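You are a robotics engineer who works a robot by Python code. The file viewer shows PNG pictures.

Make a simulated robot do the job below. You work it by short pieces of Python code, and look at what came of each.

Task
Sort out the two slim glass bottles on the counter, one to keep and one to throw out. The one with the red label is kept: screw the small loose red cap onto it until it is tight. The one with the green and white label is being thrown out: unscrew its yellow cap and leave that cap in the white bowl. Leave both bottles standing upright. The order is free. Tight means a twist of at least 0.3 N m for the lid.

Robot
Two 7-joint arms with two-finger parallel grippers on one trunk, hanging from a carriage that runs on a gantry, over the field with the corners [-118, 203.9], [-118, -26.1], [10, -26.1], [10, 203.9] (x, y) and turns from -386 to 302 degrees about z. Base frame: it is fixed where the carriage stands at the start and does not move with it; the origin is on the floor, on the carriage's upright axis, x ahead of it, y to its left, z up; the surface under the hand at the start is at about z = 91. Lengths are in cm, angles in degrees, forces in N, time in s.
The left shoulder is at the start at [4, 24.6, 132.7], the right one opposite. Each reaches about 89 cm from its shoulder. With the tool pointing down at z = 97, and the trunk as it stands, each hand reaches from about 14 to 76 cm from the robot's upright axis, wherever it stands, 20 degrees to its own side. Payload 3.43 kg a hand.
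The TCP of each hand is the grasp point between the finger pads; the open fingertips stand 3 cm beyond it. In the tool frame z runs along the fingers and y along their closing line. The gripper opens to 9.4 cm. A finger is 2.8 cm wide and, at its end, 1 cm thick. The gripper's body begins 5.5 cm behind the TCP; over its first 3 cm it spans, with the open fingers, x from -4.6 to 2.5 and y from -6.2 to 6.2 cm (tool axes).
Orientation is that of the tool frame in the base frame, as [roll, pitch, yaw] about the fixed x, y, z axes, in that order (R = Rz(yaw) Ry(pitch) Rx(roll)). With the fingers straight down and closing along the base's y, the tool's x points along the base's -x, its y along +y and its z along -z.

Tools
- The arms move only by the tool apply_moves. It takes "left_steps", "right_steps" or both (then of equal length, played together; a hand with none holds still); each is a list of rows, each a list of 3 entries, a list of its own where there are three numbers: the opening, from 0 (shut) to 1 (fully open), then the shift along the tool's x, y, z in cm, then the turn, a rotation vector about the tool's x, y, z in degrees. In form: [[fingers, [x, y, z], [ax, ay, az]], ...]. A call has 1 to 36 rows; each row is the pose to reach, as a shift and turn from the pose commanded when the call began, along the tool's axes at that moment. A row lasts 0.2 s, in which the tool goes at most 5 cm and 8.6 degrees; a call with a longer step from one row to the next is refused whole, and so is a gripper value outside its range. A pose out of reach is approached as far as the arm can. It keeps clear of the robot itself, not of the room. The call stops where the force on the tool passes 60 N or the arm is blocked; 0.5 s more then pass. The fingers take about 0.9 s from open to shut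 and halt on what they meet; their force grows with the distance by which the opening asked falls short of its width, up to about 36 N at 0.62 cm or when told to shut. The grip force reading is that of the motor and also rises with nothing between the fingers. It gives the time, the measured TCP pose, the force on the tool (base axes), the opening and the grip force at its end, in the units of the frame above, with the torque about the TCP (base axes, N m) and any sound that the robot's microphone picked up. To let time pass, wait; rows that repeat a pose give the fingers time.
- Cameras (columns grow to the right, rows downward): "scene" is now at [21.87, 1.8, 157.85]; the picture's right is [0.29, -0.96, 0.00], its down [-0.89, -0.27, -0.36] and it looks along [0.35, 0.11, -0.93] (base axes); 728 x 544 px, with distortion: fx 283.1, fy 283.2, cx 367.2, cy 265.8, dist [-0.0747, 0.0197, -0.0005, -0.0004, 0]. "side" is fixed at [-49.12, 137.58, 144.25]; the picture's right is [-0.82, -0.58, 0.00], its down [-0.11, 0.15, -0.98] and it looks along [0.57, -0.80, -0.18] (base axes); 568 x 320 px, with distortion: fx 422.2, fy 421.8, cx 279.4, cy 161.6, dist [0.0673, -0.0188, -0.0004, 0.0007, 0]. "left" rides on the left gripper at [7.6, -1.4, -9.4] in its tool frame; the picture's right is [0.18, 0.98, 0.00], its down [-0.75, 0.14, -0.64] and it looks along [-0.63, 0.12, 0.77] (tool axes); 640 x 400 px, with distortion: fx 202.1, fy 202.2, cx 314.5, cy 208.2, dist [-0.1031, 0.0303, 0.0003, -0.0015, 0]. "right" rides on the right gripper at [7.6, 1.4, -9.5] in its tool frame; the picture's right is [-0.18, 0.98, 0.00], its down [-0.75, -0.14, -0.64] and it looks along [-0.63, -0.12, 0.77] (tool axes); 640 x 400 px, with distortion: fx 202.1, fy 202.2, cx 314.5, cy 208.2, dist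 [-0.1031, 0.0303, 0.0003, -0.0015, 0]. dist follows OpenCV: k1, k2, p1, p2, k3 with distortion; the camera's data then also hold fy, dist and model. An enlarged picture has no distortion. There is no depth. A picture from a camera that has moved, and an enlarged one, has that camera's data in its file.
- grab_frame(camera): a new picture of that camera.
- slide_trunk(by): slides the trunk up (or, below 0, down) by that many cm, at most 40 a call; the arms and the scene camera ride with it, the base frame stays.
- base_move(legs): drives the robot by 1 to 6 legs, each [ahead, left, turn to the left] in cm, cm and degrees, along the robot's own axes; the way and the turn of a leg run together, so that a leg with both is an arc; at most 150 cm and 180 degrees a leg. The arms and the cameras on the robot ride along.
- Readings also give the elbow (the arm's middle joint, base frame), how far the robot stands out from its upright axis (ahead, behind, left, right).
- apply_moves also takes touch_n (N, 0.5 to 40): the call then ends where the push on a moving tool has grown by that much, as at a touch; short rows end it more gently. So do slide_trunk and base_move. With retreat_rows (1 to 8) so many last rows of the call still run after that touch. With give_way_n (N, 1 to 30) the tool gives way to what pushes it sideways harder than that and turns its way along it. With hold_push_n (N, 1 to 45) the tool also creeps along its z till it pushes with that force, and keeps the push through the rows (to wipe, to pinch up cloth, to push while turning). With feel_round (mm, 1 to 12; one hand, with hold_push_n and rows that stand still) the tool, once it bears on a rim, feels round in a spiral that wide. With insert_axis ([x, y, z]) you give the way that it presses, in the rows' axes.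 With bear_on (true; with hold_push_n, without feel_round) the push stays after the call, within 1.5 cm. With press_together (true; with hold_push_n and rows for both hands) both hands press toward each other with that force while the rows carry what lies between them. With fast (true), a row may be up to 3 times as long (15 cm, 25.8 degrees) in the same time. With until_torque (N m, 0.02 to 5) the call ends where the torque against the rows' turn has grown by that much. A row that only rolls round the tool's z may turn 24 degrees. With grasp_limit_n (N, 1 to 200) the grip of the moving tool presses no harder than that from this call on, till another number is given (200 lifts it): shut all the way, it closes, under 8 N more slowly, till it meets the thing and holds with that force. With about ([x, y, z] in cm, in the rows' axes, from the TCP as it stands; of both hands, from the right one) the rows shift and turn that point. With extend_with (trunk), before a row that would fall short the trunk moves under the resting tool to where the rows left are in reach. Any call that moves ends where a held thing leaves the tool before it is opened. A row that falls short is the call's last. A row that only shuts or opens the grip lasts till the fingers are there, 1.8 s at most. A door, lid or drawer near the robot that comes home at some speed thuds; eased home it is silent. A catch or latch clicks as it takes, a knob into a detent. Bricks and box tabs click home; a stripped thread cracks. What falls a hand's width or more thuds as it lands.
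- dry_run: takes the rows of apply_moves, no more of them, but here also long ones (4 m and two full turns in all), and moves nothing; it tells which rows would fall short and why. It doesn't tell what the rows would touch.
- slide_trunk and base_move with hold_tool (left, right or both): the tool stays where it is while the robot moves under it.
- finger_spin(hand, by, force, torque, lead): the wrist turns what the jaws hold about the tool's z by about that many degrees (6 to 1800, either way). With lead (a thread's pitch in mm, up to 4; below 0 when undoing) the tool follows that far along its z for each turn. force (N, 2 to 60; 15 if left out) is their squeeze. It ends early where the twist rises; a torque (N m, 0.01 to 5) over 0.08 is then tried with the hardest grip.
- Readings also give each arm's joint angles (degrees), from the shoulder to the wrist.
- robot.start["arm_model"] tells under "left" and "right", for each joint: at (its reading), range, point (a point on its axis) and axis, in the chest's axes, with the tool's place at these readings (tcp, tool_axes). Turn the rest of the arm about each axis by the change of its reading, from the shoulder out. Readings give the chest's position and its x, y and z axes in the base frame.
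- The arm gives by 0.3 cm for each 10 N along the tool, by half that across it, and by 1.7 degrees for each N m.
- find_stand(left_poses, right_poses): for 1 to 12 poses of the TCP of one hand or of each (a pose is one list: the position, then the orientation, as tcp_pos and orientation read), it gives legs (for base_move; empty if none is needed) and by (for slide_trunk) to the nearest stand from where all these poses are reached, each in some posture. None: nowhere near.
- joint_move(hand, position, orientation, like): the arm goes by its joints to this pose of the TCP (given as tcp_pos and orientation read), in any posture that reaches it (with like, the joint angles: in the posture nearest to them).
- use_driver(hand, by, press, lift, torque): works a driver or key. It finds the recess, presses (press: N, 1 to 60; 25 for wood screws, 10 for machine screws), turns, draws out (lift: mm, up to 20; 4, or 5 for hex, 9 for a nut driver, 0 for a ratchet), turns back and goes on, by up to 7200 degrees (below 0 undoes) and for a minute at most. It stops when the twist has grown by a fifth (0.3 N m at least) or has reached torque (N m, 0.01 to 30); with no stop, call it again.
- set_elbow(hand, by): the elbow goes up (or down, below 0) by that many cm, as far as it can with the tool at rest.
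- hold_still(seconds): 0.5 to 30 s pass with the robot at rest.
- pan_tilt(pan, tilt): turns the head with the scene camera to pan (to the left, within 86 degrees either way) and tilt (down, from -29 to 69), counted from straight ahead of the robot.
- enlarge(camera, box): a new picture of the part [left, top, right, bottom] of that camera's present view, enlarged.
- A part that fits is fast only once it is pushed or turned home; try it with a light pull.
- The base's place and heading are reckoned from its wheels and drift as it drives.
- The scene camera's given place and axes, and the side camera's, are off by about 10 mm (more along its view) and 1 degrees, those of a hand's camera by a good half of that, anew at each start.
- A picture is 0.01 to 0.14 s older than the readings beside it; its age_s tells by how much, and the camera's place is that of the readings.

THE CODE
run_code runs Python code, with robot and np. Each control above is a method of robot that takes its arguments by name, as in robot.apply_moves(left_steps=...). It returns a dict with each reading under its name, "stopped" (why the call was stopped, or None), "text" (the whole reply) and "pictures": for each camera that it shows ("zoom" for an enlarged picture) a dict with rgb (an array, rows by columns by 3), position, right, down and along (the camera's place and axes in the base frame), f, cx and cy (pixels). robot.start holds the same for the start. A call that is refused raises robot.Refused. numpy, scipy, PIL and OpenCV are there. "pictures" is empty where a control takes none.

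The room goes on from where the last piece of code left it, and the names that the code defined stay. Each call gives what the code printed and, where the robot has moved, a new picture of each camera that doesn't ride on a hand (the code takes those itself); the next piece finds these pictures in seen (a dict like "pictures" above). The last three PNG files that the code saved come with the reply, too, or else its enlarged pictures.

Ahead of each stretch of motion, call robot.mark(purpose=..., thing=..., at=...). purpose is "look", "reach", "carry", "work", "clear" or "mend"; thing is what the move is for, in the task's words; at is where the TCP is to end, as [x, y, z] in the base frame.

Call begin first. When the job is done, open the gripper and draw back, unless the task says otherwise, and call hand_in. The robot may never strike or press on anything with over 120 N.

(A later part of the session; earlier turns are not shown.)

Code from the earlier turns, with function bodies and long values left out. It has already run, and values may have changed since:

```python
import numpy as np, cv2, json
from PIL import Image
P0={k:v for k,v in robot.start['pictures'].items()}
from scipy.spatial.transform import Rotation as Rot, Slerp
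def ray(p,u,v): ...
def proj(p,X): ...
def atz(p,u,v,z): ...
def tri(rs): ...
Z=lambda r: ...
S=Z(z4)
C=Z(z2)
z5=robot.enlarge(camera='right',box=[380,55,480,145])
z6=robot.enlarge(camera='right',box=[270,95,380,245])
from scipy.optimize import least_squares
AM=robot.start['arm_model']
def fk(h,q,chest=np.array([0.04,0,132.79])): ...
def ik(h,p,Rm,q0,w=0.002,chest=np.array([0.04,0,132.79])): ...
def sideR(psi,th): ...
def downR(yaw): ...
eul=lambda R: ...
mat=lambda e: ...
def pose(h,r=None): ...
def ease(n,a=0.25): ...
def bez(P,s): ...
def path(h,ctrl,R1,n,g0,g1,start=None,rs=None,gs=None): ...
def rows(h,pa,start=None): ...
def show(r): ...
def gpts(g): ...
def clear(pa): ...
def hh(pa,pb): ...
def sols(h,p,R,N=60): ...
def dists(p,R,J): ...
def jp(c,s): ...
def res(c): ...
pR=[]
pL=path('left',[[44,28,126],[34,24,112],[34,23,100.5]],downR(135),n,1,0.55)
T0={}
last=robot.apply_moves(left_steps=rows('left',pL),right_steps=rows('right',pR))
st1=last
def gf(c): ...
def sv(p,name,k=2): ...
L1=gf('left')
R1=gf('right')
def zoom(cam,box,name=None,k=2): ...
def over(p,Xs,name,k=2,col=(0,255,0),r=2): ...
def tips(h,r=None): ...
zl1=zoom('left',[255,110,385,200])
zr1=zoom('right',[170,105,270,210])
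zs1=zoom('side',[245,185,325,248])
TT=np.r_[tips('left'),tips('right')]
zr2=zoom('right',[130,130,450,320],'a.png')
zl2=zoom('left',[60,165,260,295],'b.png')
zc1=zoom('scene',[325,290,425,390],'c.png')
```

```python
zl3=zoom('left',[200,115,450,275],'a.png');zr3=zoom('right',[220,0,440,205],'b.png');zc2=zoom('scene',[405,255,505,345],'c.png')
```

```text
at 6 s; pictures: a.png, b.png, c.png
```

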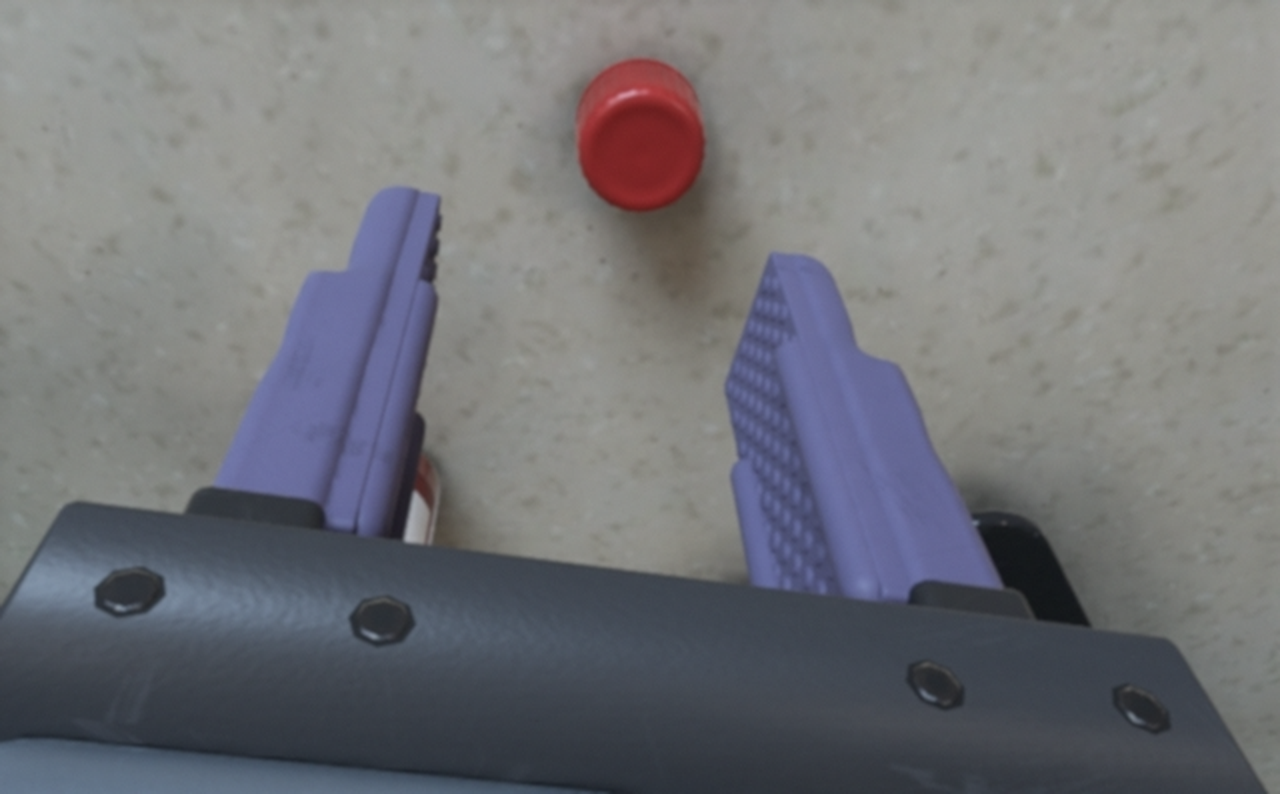

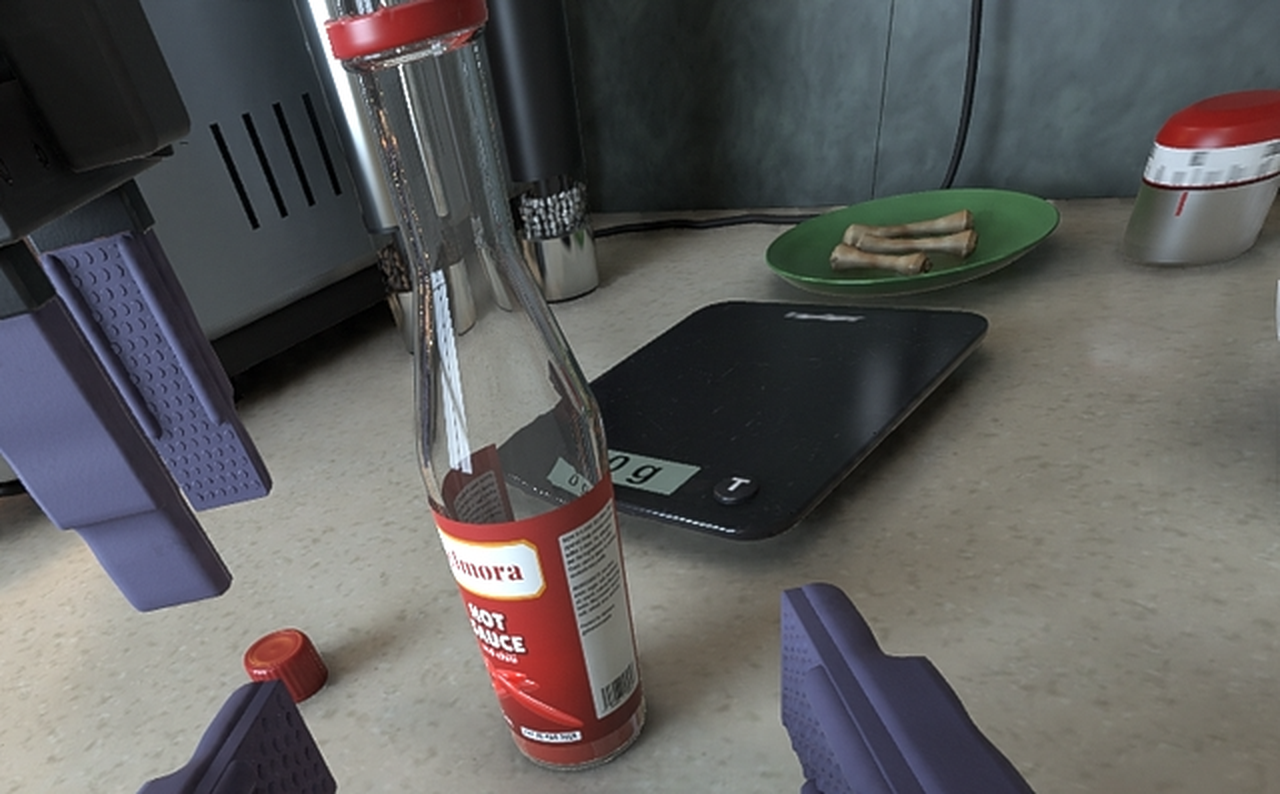

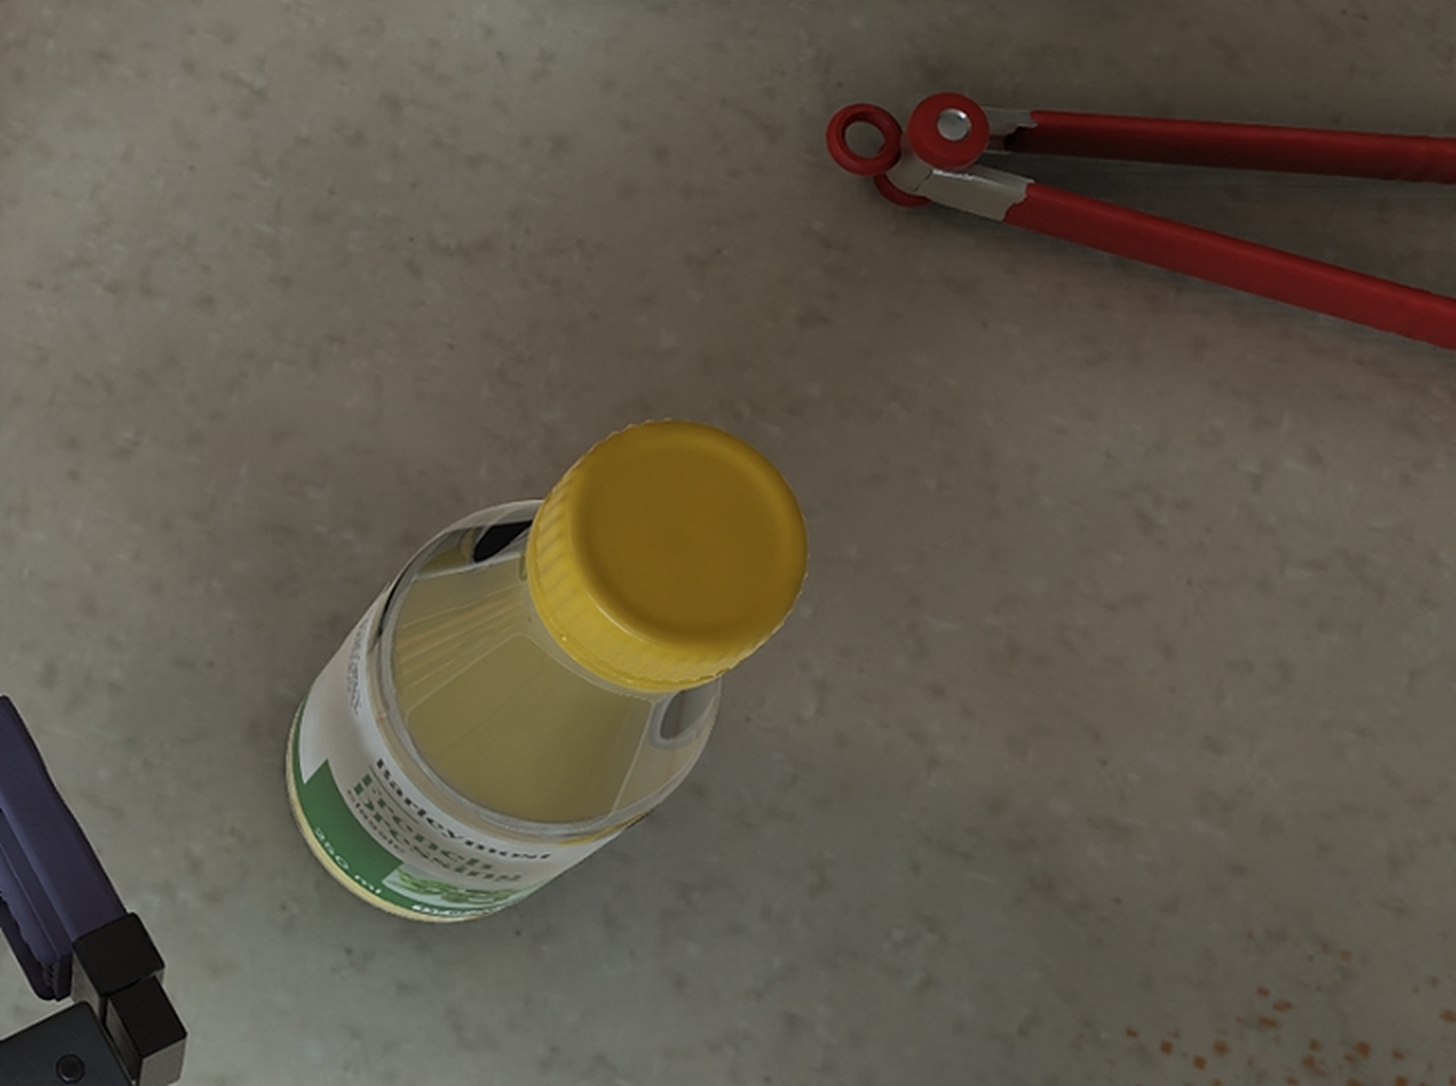

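```python
K=list(T0);sv(T0[K[3]],'a.png');sv(T0[K[4]],'b.png');sv(T0[K[5]],'c.png')
```

```text
at 6 s; pictures: a.png, b.png, c.png
```

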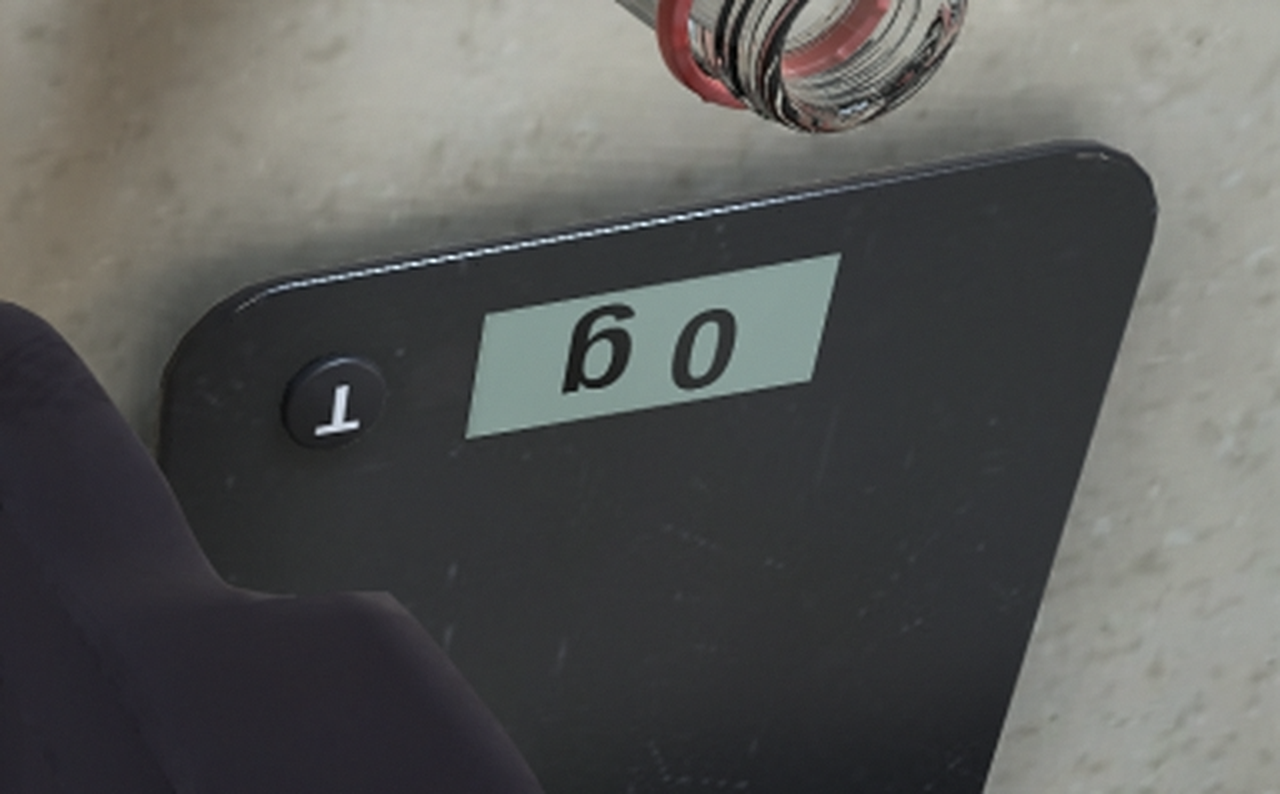

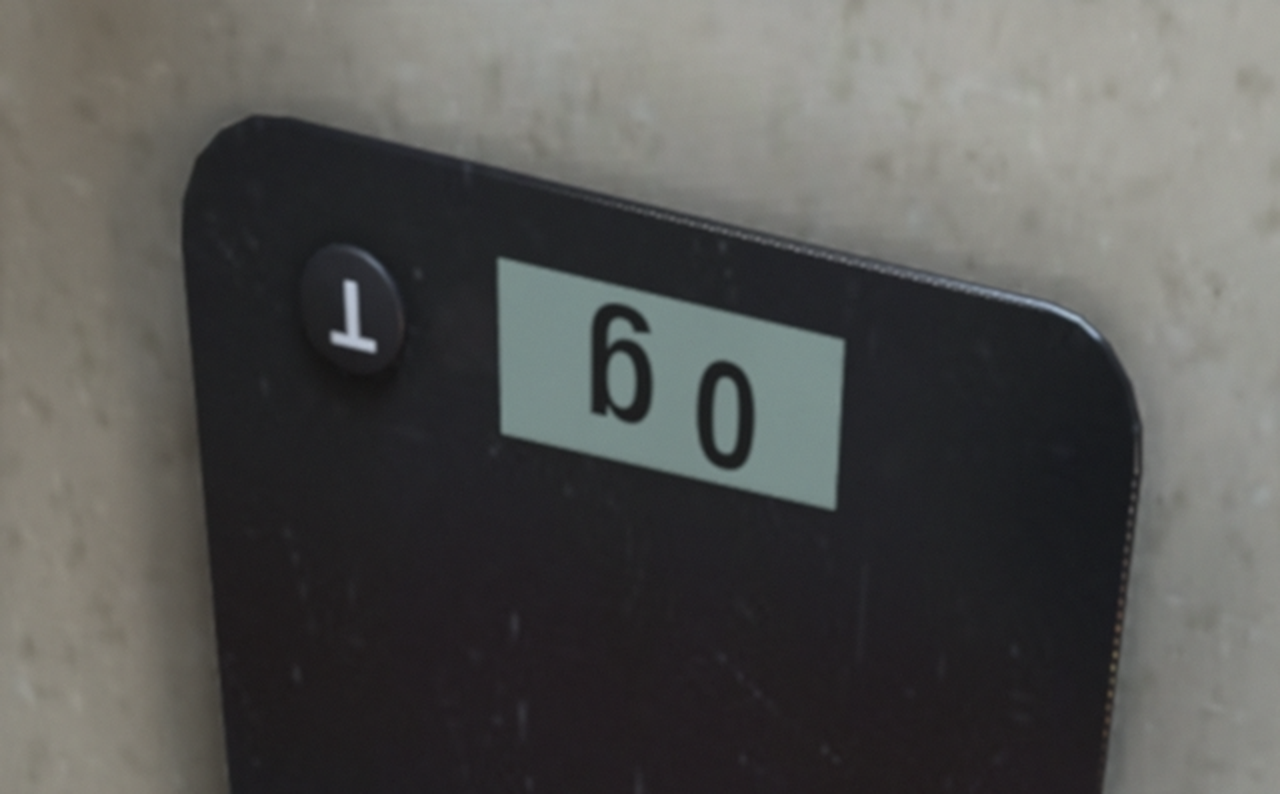

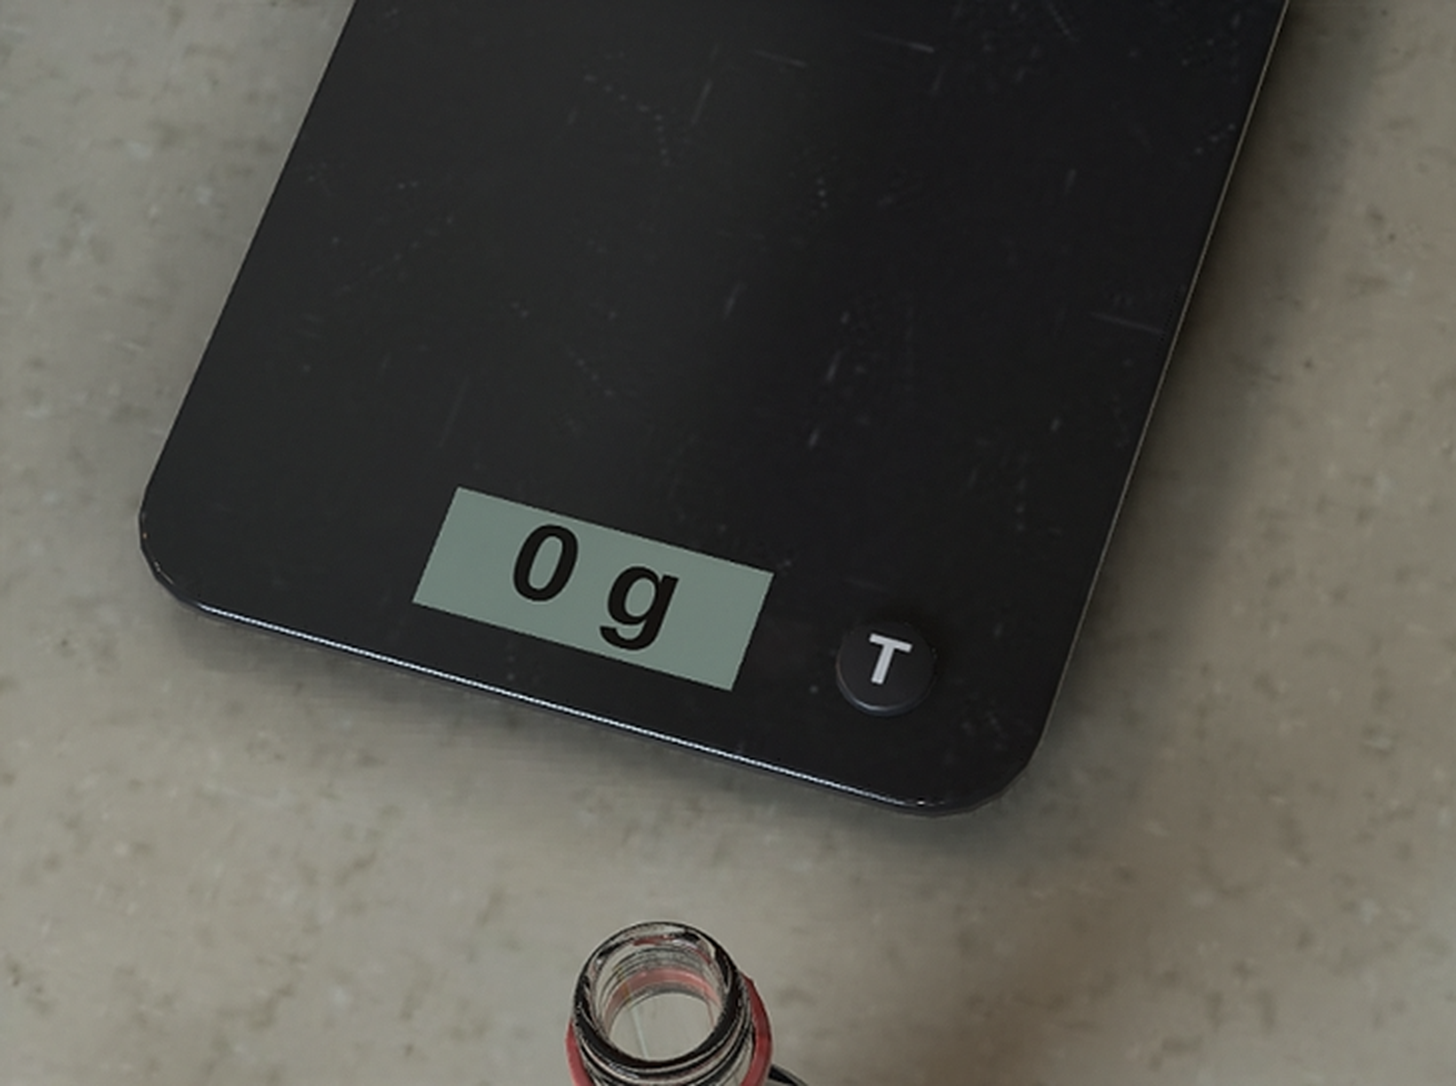

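```python
ST={0:robot.start,1:st1}
OBS=[]
def add(cam,st,pic,k,d,sig=1.0):
    for nm,uv in d.items(): OBS.append((cam,st,pic,nm,(np.array(uv[:2])+.5)/k-.5,sig*(uv[2] if len(uv)>2 else 1)))
tp=lambda h,sx,sy:(h,'tip',sx,sy); sc=lambda h,i:(h,'scr',i)
l,r_='left','right'
add(l,1,zl1,2,{tp(l,1,-1):(331,376),tp(l,1,1):(933,479),tp(l,-1,1):(849,728,2),'cap':(697,297,1.5)})
add(l,1,zl3,2,{sc(l,-2):(129,591),sc(l,-1):(382,620),sc(l,1):(936,684),sc(l,2):(1141,707)})
add(r_,1,zr2,2,{tp(r_,1,-1):(427,197),tp(r_,-1,-1):(487,309),tp(r_,1,1):(957,103),tp(r_,-1,1):(957,240,2),sc(r_,-2):(97,675),sc(r_,-1):(307,653),sc(r_,1):(882,592),sc(r_,2):(1151,564)})
add(r_,1,zr1,2,{tp(r_,1,-1):(746,528),tp(r_,-1,-1):(859,743),tp(l,1,1):(579,190),tp(l,-1,1):(722,158),tp(l,-1,-1):(650,324),'cap':(735,467)})
add(l,1,zl2,2,{tp(r_,1,-1):(743,358),tp(r_,-1,-1):(805,235),sc(r_,1):(113,698),sc(r_,2):(175,752)})
add('scene',1,zc1,2,{tp(r_,1,-1):(373,362),tp(r_,1,1):(814,157),sc(r_,-2):(605,784),sc(r_,-1):(695,739),sc(r_,1):(913,632),sc(r_,2):(1001,588)})
add('side',1,zs1,2,{sc(l,2):(326,115),sc(l,1):(379,113),sc(l,-1):(505,109),sc(l,-2):(557,107),tp(r_,1,1):(670,160),tp(r_,-1,1):(682,234),'cap':(404,499),'FL':(60,387),'FR':(151,347),'NR':(208,359),'NL':(118,401)},.7)
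add('scene',0,T0[K[5]],2,{'FL':(458,487),'FR':(774,573),'NR':(731,690),'NL':(413,601),'T':(889,643),'mouth':(657,995,1.5)})
add(r_,0,T0[K[3]],2,{'NR':(485,314),'NL':(841,253),'FL':(811,380),'FR':(466,439),'T':(337,429)})
add(l,0,T0[K[4]],2,{'NR':(497,257),'NL':(845,339),'FL':(835,510),'FR':(501,433),'T':(353,343)})
add(r_,1,zr3,2,{'FR':(701,466),'NR':(668,495),'T':(739,479)})
add('scene',0,C,1,{'cap':(180,336)});add(r_,0,Z(z5),1,{'cap':(447,107),'mouth':(351,329,1.5)})
add('side',0,S,2,{'mouth':(453,160),'ycap':(664,72)})
add('scene',1,zc2,2,{'ycap':(685,535,2),'tong':(953,124)});add(r_,0,Z(z6),1,{'ycap':(312,158),'tong':(265,237)})
CAMS=['left','right','scene','side']
def BA(W0):
    names=list(W0);sts=sorted(ST)
    def unpack(x):
        U={'cam':{c:x[6*i:6*i+6] for i,c in enumerate(CAMS)}};i=24
        U['g']=x[i:i+7];i+=7;U['hp']={}
        for s in sts:
            for h in (l,r_): U['hp'][s,h]=x[i:i+6];i+=6
        U['W']={n:x[i+3*j:i+3*j+3] for j,n in enumerate(names)}
        return U
    g0=np.array([1.4,0,3,2.2,2.4,4.4,-6.7])
    def f(x,verb=False):
        U=unpack(x);out=[];cache={}
        for cam,st,pic,nm,uv,sig in OBS:
            if id(pic) not in cache: cache[id(pic)]=corr(pic,cam,st,U)
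            p=cache[id(pic)]
            X=U['W'][nm] if isinstance(nm,str) else toolpt(nm,st,U)
            d=X-p['position'];zz=d@p['along']
            e=(np.array([p['cx']+p['f']*(d@p['right'])/zz,p['cy']+p['f']*(d@p['down'])/zz])-uv)/sig;out.append(e)
            if verb and np.abs(e).max()>1.5: print(cam,st,nm,e)
        for c in CAMS: out.append(U['cam'][c]/(np.array([.4,.4,.6,.5,.5,.5])*(1 if c in(l,r_) else 1.8)))
        for v in U['hp'].values(): out.append(v/np.array([.07]*3+[.15]*3))
        out.append((U['g']-g0)/np.array([.1,.1,.08,1,1,1,1]))
        return np.concatenate(out)
    x0=np.r_[np.zeros(24),g0,np.zeros(12*len(sts)),np.ravel([W0[n] for n in names])]
    s=least_squares(f,x0,loss='soft_l1',f_scale=2,max_nfev=40);f(s.x,True);print('cost',s.cost,len(OBS))
    return unpack(s.x)
def hpose(h,st,U):
    p,R=pose(h,ST[st]);v=U['hp'].get((st,h),np.zeros(6))
    return p+v[:3],Rot.from_rotvec(v[3:],degrees=True).as_matrix()@R
def toolpt(nm,st,U):
    h=nm[0];p,R=hpose(h,st,U);g=U['g']
    if nm[1]=='tip': t=[nm[2]*g[0],nm[3]*(ST[st][h+'_finger_gap']/2+g[1]),g[2]]
    else: t=[g[3],np.sign(nm[2])*g[3+abs(nm[2])],g[6]]
    return p+R@np.array(t)
def corr(pic,cam,st=None,U_=None):
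    U_=U_ or U
    A=np.stack([pic['right'],pic['down'],pic['along']],1);v=U_['cam'][cam]
    o=pic['position']+A@v[:3];A=A@Rot.from_rotvec(v[3:],degrees=True).as_matrix()
    if (st,cam) in U_['hp']:
        w=U_['hp'][st,cam];p=np.array(ST[st][cam+'_tcp_pos']);D=Rot.from_rotvec(w[3:],degrees=True).as_matrix()
        o=p+w[:3]+D@(o-p);A=D@A
    q=dict(pic);q.update(position=o,right=A[:,0],down=A[:,1],along=A[:,2]);return q
W0={'cap':[34,23,93],'mouth':[38,11.5,108],'ycap':[38.7,-9,109],'tong':[50,-12,93],'FL':[52,20,93],'FR':[52,14,93],'NR':[49,14,93],'NL':[49,20,93],'T':[50,11,93]}
U=BA(W0)
for k in ('cam','g','hp','W'): print(k,U[k])
```

```text
side 1 ('right', 'tip', 1, 1) [0.61 3.78]
side 1 FR [ 6.37 -0.09]
side 1 NL [-7.29 -0.8 ]
cost 50.761101854444135 71
cam {'left': array([-0.25,  0.68, -1.61, -0.12,  0.15,  0.22]), 'right': array([ 0.7 ,  0.03,  0.54, -0.22,  0.49,  0.23]), 'scene': array([-0.21, -0.16, -0.72,  0.36, -0.75, -0.1 ]), 'side': array([ 0.21,  0.15, -1.12,  0.34,  0.42, -0.47])}
g [ 1.36  0.08  3.01  2.4   2.16  3.94 -6.36]
hp {(0, 'left'): array([ 0.  ,  0.03, -0.03,  0.15, -0.03,  0.03]), (0, 'right'): array([ 0.01, -0.02, -0.02, -0.09,  0.03,  0.09]), (1, 'left'): array([ 0.09, -0.03, -0.  , -0.02, -0.08, -0.07]), (1, 'right'): array([-0.1 ,  0.01,  0.05,  0.05, -0.01, -0.01])}
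W {'cap': array([33.99, 23.91, 92.82]), 'mouth': array([ 37.92,  12.01, 109.3 ]), 'ycap': array([ 37.93,  -7.97, 110.59]), 'tong': array([ 54.28, -15.21,  93.12]), 'FL': array([51.53, 21.95, 92.89]), 'FR': array([51.57, 15.97, 92.9 ]), 'NR': array([49.15, 15.95, 92.89]), 'NL': array([49.13, 21.94, 92.88]), 'T': array([50.75, 13.5 , 93.19])}
at 6 s; pictures: none, as the robot has not moved
```

```python
OBS[:]=[o for o in OBS if not(o[0]=='side' and o[3] in('FR','NL',('right','tip',1,1)))]
U=BA(U['W'])
for k in ('cam','g','hp','W'): print(k,U[k])
def circ(c,r,z,n=36):
    a=np.linspace(0,2*np.pi,n,endpoint=False);return np.stack([c[0]+r*np.cos(a),c[1]+r*np.sin(a),np.full(n,z)],1)
def tipsU(h,st): return np.array([toolpt(tp(h,a,b),st,U) for a in(-1,1) for b in(-1,1)])
c=U['W']['cap'];m=U['W']['mouth']
X=np.r_[circ(c,1.35,91),circ(c,1.35,92.7),circ(m,2.3,91.2),circ(m,2.3,99),circ(m,1.3,107.6),circ(m,1.05,m[2]),tipsU(l,1),tipsU(r_,1)]
over(corr(zl1,l,1),X,'a.png');over(corr(zr3,r_,1),X,'b.png',r=1);over(corr(S,'side'),X,'c.png',r=1)
```

```text
cost 22.381742460196183 68
cam {'left': array([-0.25,  0.7 , -1.6 , -0.08,  0.12,  0.25]), 'right': array([ 0.7 ,  0.05,  0.55, -0.17,  0.48,  0.22]), 'scene': array([-0.19, -0.19, -0.73,  0.32, -0.77, -0.08]), 'side': array([ 0.42,  0.36, -1.11,  0.43,  0.33, -0.64])}
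g [ 1.35  0.08  3.    2.39  2.16  3.93 -6.37]
hp {(0, 'left'): array([ 0.01,  0.02, -0.02,  0.12, -0.04, -0.02]), (0, 'right'): array([ 0.02, -0.01, -0.02, -0.08,  0.02,  0.08]), (1, 'left'): array([ 0.08, -0.03, -0.  ,  0.  , -0.07, -0.05]), (1, 'right'): array([-0.11,  0.02,  0.05,  0.06, -0.  , -0.01])}
W {'cap': array([33.97, 23.91, 92.84]), 'mouth': array([ 37.91,  12.  , 109.32]), 'ycap': array([ 37.91,  -7.95, 110.67]), 'tong': array([ 54.19, -15.19,  93.22]), 'FL': array([51.51, 21.94, 92.9 ]), 'FR': array([51.52, 15.94, 92.96]), 'NR': array([49.12, 15.94, 92.91]), 'NL': array([49.11, 21.94, 92.91]), 'T': array([50.71, 13.49, 93.22])}
at 6 s; pictures: a.png, b.png, c.png
```

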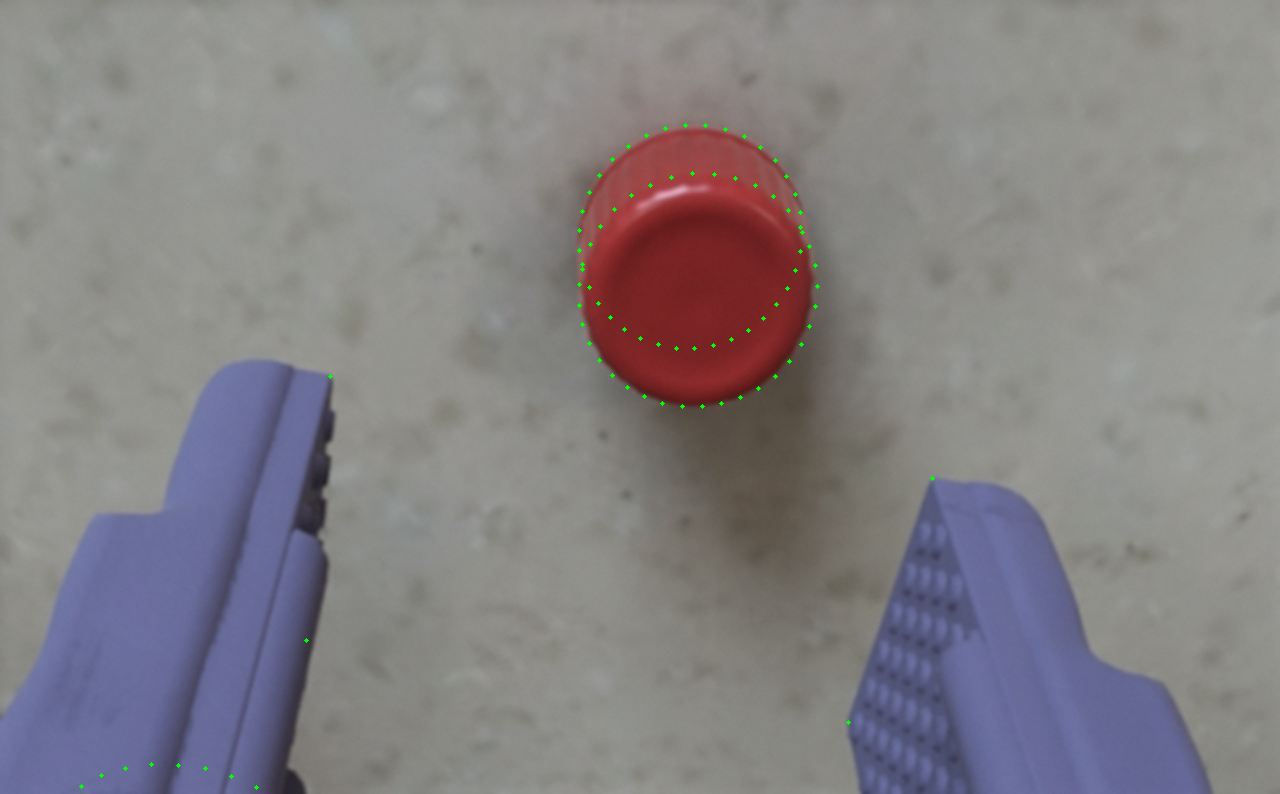

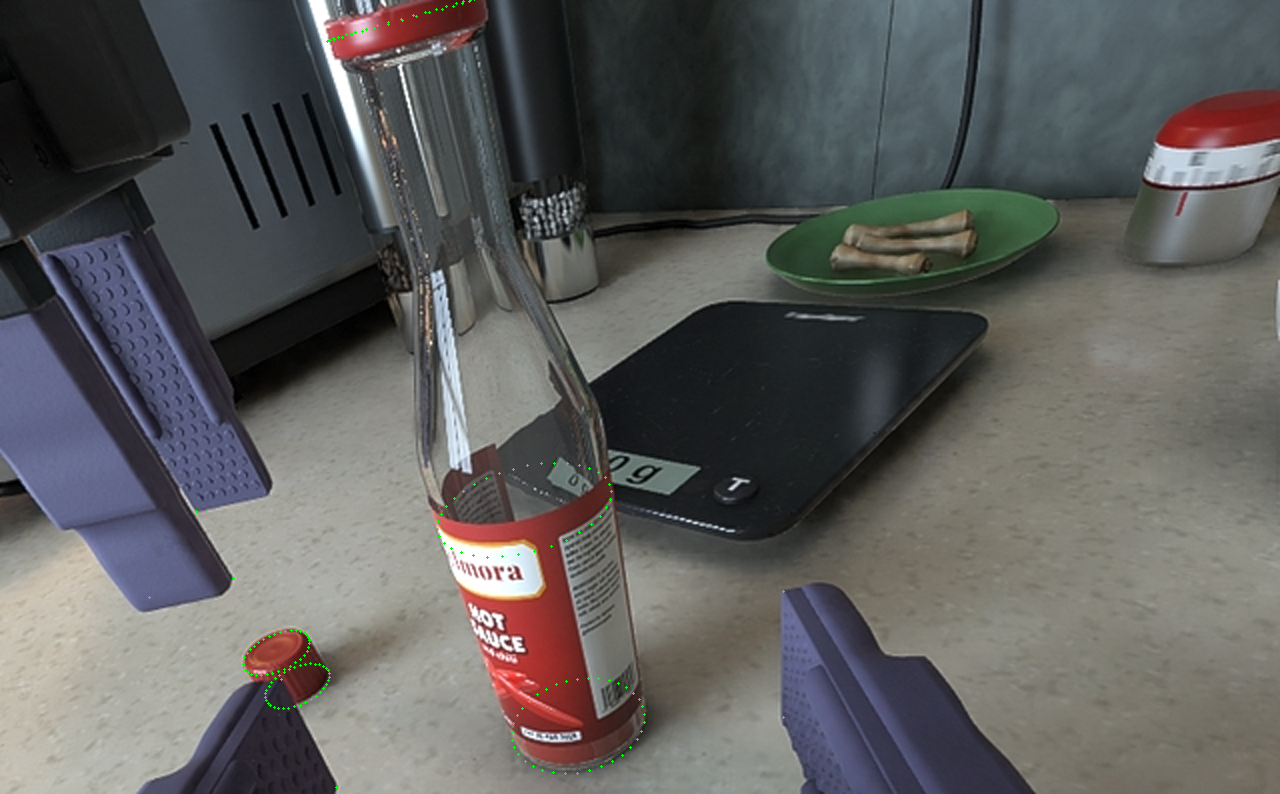

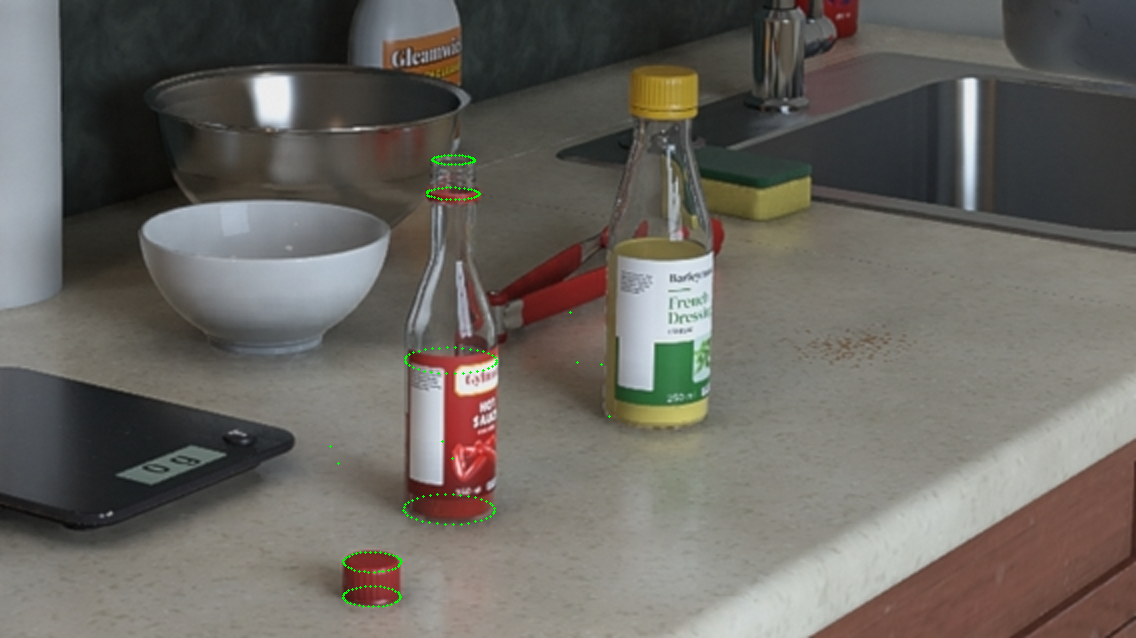

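```python
def compose(c,row): return c[0]+c[1]@np.array(row[1]),c[1]@Rot.from_rotvec(row[2],degrees=True).as_matrix()
CMD={}
for h,pa in ((l,pL),(r_,pR)):
    c0=fk(h,AM[h]['at'])[:2];CMD[h]=compose(c0,rows(h,pa,pose(h,robot.start))[-1])
    e=hpose(h,1,U);print(h,CMD[h][0],eul(CMD[h][1]),e[0],eul(e[1]))
    CMD[h]=e
def go(pl=None,pr=None,**kw):
    global last
    a={}
    if pl: a['left_steps']=rows(l,pl,CMD[l])
    if pr: a['right_steps']=rows(r_,pr,CMD[r_])
    last=robot.apply_moves(**a,**kw)
    for h,pa in((l,pl),(r_,pr)):
        if pa: CMD[h]=(pa[-1][1],pa[-1][2]) if not(last['stopped'] or 'hold_push_n' in kw or 'give_way_n' in kw) else pose(h)
    brief(last)
def brief(r):
    print('stopped:',r['stopped'])
    print('\n'.join(x for x in r['text'].split('\n') if not x.startswith(('trunk tr','robot x','stands out','chest axes','head pan'))))
gc=np.array([33.97,23.91,94.38])
pa=path(l,[gc+[0,0,3],gc],downR(135),6,.55,.45,start=CMD[l]);pa.append((0,gc,downR(135)))
robot.mark(purpose='reach',thing='red cap',at=gc.tolist())
go(pl=pa)
ST[2]=last
zl=zoom(l,[255,125,385,215]);zs=zoom('side',[245,205,305,250]);zr=zoom(r_,[180,115,280,200])
X=np.r_[circ(c,1.33,91),circ(c,1.33,92.7),tipsU(l,2)]
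over(corr(zl,l),X,'a.png');over(corr(zr,r_),X,'b.png',r=1);over(corr(zs,'side'),X,'c.png',r=1)
```

```text
left [ 33.93  22.82 100.68] [-179.79    0.07  134.99] [ 33.8   22.74 100.79] [-179.85   -0.15  134.95]
right [30.76  5.   99.14] [-179.4   -80.03   41.54] [30.66  5.03 99.11] [-179.65  -80.24   41.94]
stopped: None
time_s: 9.2
left_tcp_pos: [34.18, 23.94, 94.24]
left_orientation: [-179.8, 0.3, 134.9]
left_contact_force: [-0.1, -1.2, -1.2]
left_ft_torque: [-0.01, -0.01, 0.0]
left_finger_gap: 2.62
left_grip_force: 36.3
left_joint angles: [97.2, 49.5, -124.7, 126.7, -62.9, -13.0, 117.5]
left_elbow: [27.91, 48.72, 134.12]
right_tcp_pos: [30.75, 5.01, 99.06]
right_orientation: [180.0, -80.1, 42.4]
right_contact_force: [-0.1, 0.7, 0.2]
right_ft_torque: [-0.02, -0.01, 0.01]
right_finger_gap: 9.41
right_grip_force: 0.0
right_joint angles: [25.0, 33.9, -103.4, 124.6, 55.2, -22.4, -167.4]
right_elbow: [16.05, -40.87, 105.23]
left joints allow a turn about the tool's z of: [290.0, -50.0]
chest position: [0.0, 0.13, 132.62]
at 9 s; pictures: scene, side, a.png, b.png, c.png
```

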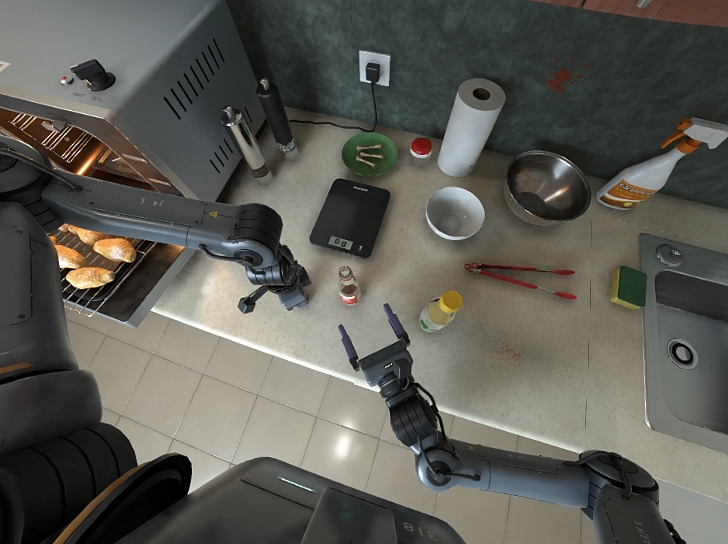

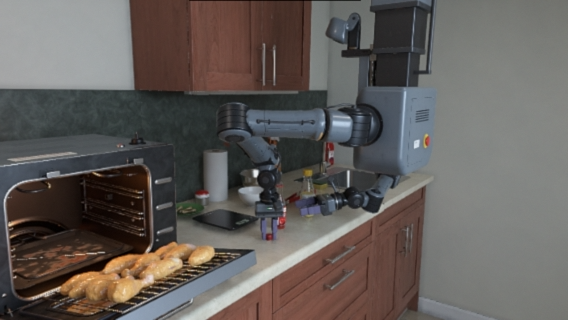

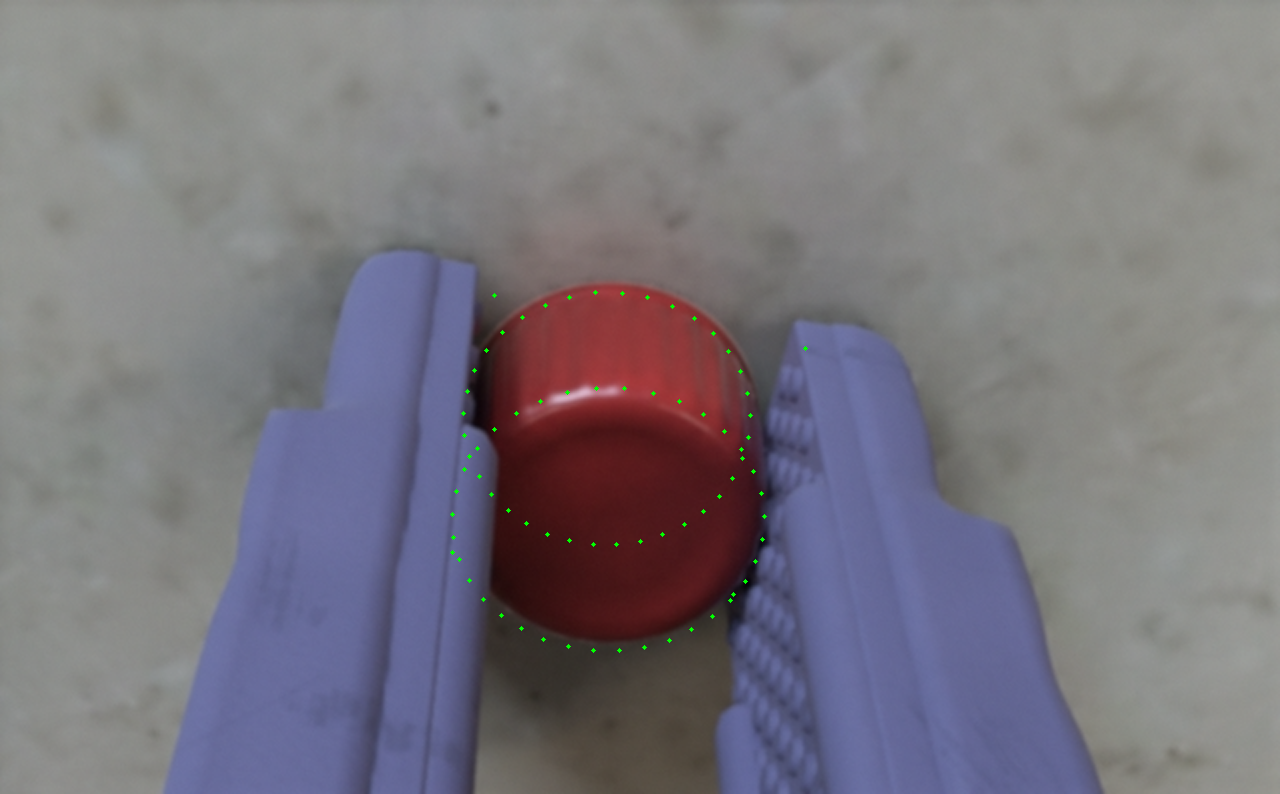

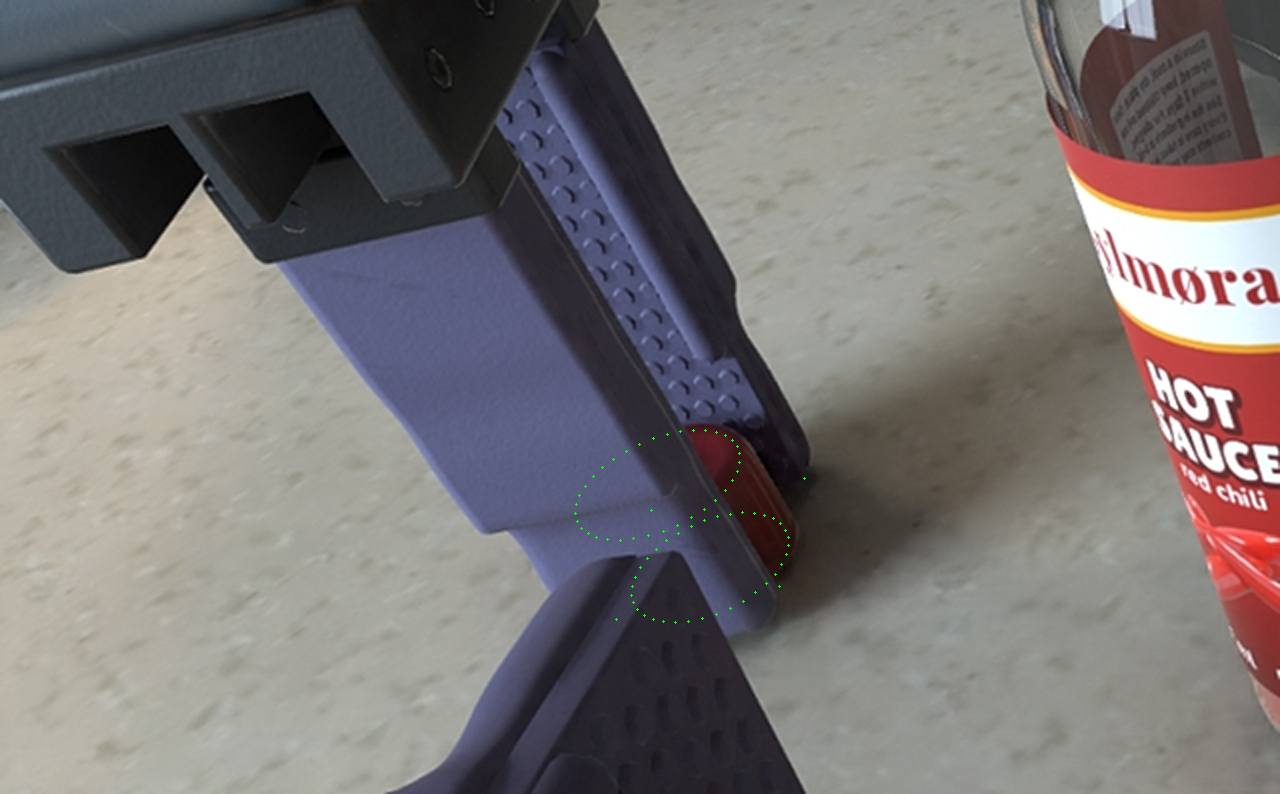

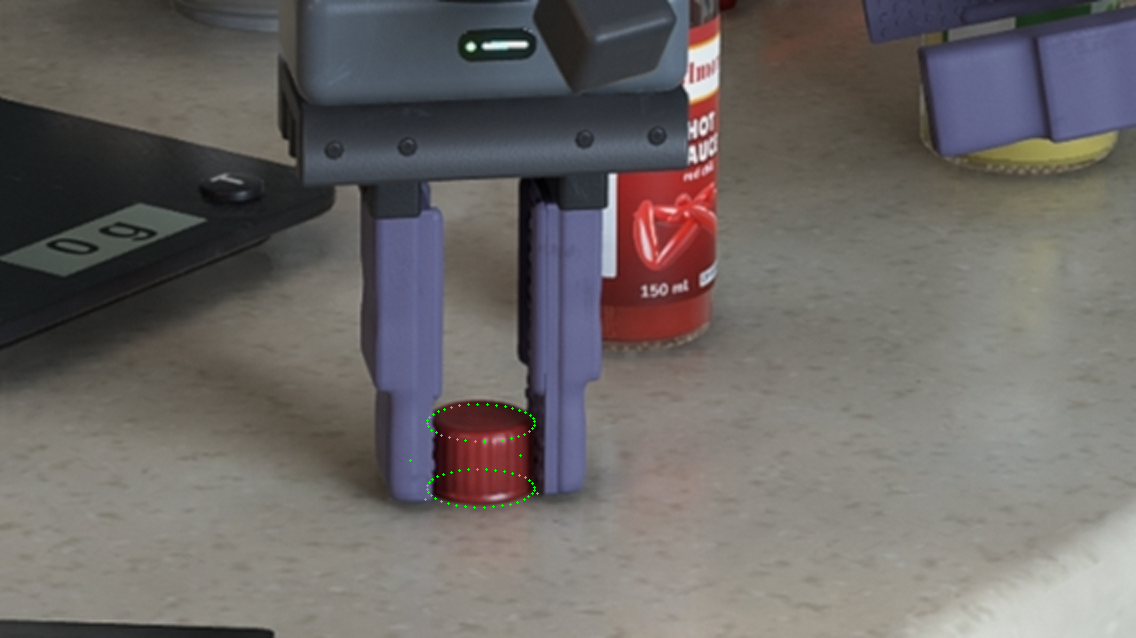

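```python
def camtool(pic,h,r):
    p,R=pose(h,r);A=np.stack([pic['right'],pic['down'],pic['along']],1)
    return R.T@(pic['position']-p),R.T@A
np.set_printoptions(precision=3)
for nm,pic,h,st in (('L0',P0[l],l,0),('T0',T0[K[4]],l,0),('L1',zl1,l,1),('L2',zl,l,2),('R0',P0[r_],r_,0),('R1',zr1,r_,1),('R2',zr,r_,2)):
    a,b=camtool(pic,h,ST[st]);print(nm,a,eul(b))
e=robot.grab_frame(camera='left');print(e.keys(),e['text'])
```

```text
L0 [ 7.593 -1.557 -9.469] [-39.866  -0.166  79.42 ]
T0 [ 7.593 -1.557 -9.469] [-39.866  -0.166  79.42 ]
L1 [ 7.436 -1.369 -9.239] [-39.976   0.035  79.403]
L2 [ 7.657 -1.517 -9.255] [-39.894  -0.02   79.4  ]
R0 [ 7.749  1.496 -9.586] [-39.83    0.158 100.542]
R1 [ 7.713  1.418 -9.518] [-39.939  -0.029 100.622]
R2 [ 7.697  1.414 -9.527] [-39.842   0.02  100.628]
dict_keys(['stopped', 'text', 'taken', 'pictures']) taken
at 9 s; pictures: none, as the robot has not moved
```

```python
MN={l:(np.array([7.6,-1.43,-9.39]),mat([-39.9,0,79.42])),r_:(np.array([7.64,1.43,-9.5]),mat([-39.9,0,100.58]))}
def picpose(pic,h):
    A=Rot.from_matrix(np.stack([pic['right'],pic['down'],pic['along']],1)).as_matrix();R=A@MN[h][1].T
    return pic['position']-R@MN[h][0],R
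HP={}
for pic,h,st in ((P0[l],l,0),(zl1,l,1),(zl,l,2),(P0[r_],r_,0),(zr1,r_,1),(zr,r_,2)):
    HP[st,h]=picpose(pic,h);F=fk(h,ST[st][h+'_joint angles'],np.array(ST[st]['chest position']))
    print(h,st,HP[st,h][0],eul(HP[st,h][1]),'fk',F[0],eul(F[1]),'read',ST[st][h+'_tcp_pos'])
def hpose(h,st,U):
    p,R=HP[st,h];v=U['hp'].get((st,h),np.zeros(6))
    return p+v[:3],Rot.from_rotvec(v[3:],degrees=True).as_matrix()@R
zl_2,zr_2,zs_2=zl,zr,zs
add(l,2,zl,2,{tp(l,1,-1):(475,264),tp(l,1,1):(797,321)})
add('side',2,zs,2,{sc(l,2):(334,149),sc(l,1):(407,146),sc(l,-1):(584,139),sc(l,-2):(656,135),'FR':(142,203),'NR':(206,221),'NL':(59,278)},.7)
U=BA(U['W'])
for k in ('cam','g','hp','W'): print(k,U[k])
print(seen['scene']['position'])
```

```text
left 0 [ 56.566  30.275 134.404] [179.969   0.097 180.   ] fk [ 56.569  30.356 134.431] [-179.964    0.002 -179.998] read [56.56, 30.43, 134.33]
left 1 [ 33.894  22.697 100.649] [-179.849   -0.132  135.018] fk [ 33.874  22.811 100.686] [-179.757   -0.243  135.013] read [33.72, 22.77, 100.79]
left 2 [34.078 23.918 94.104] [-179.779    0.297  134.92 ] fk [34.046 24.102 94.116] [-179.819    0.273  134.929] read [34.18, 23.94, 94.24]
right 0 [ 30.676  -8.98  132.826] [179.932   0.06  179.838] fk [ 30.755  -9.053 132.83 ] [179.915   0.023 179.945] read [30.79, -9.08, 132.75]
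right 1 [30.746  5.019 99.131] [-179.624  -80.167   41.956] fk [30.804  5.03  99.16 ] [179.797 -80.208  42.53 ] read [30.77, 5.01, 99.06]
right 2 [30.733  5.018 99.129] [-179.756  -80.153   42.122] fk [30.725  5.124 99.041] [179.769 -80.147  42.569] read [30.75, 5.01, 99.06]
side 2 FR [-2.088 -0.409]
side 2 NL [ 2.117 -0.009]
cost 29.064246787082514 77
cam {'left': array([-0.211,  0.771, -1.475, -0.174,  0.112,  0.28 ]), 'right': array([ 0.677,  0.042,  0.399, -0.246,  0.437,  0.263]), 'scene': array([-0.204, -0.164, -0.894,  0.4  , -0.694, -0.078]), 'side': array([ 0.509,  0.485, -1.711,  0.493,  0.278, -0.654])}
g [ 1.36   0.101  2.956  2.407  2.165  3.945 -6.452]
hp {(0, 'left'): array([-0.001,  0.009, -0.013,  0.046, -0.008, -0.064]), (0, 'right'): array([ 0.039, -0.032, -0.016, -0.139,  0.001,  0.053]), (1, 'left'): array([-0.023,  0.043,  0.038, -0.036, -0.038, -0.072]), (1, 'right'): array([-0.006, -0.007, -0.052,  0.003, -0.007, -0.092]), (2, 'left'): array([-0.   , -0.016,  0.043,  0.019, -0.003,  0.001]), (2, 'right'): array([-0.,  0.,  0., -0., -0.,  0.])}
W {'cap': array([34.04 , 23.905, 92.772]), 'mouth': array([ 37.967,  11.982, 109.323]), 'ycap': array([ 37.944,  -8.033, 110.694]), 'tong': array([ 54.442, -15.383,  92.968]), 'FL': array([51.677, 21.946, 92.808]), 'FR': array([51.673, 15.924, 92.834]), 'NR': array([49.28 , 15.939, 92.795]), 'NL': array([49.298, 21.973, 92.754]), 'T': array([50.875, 13.477, 93.094])}
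[ 21.87   1.8  157.76]
at 9 s; pictures: none, as the robot has not moved
```

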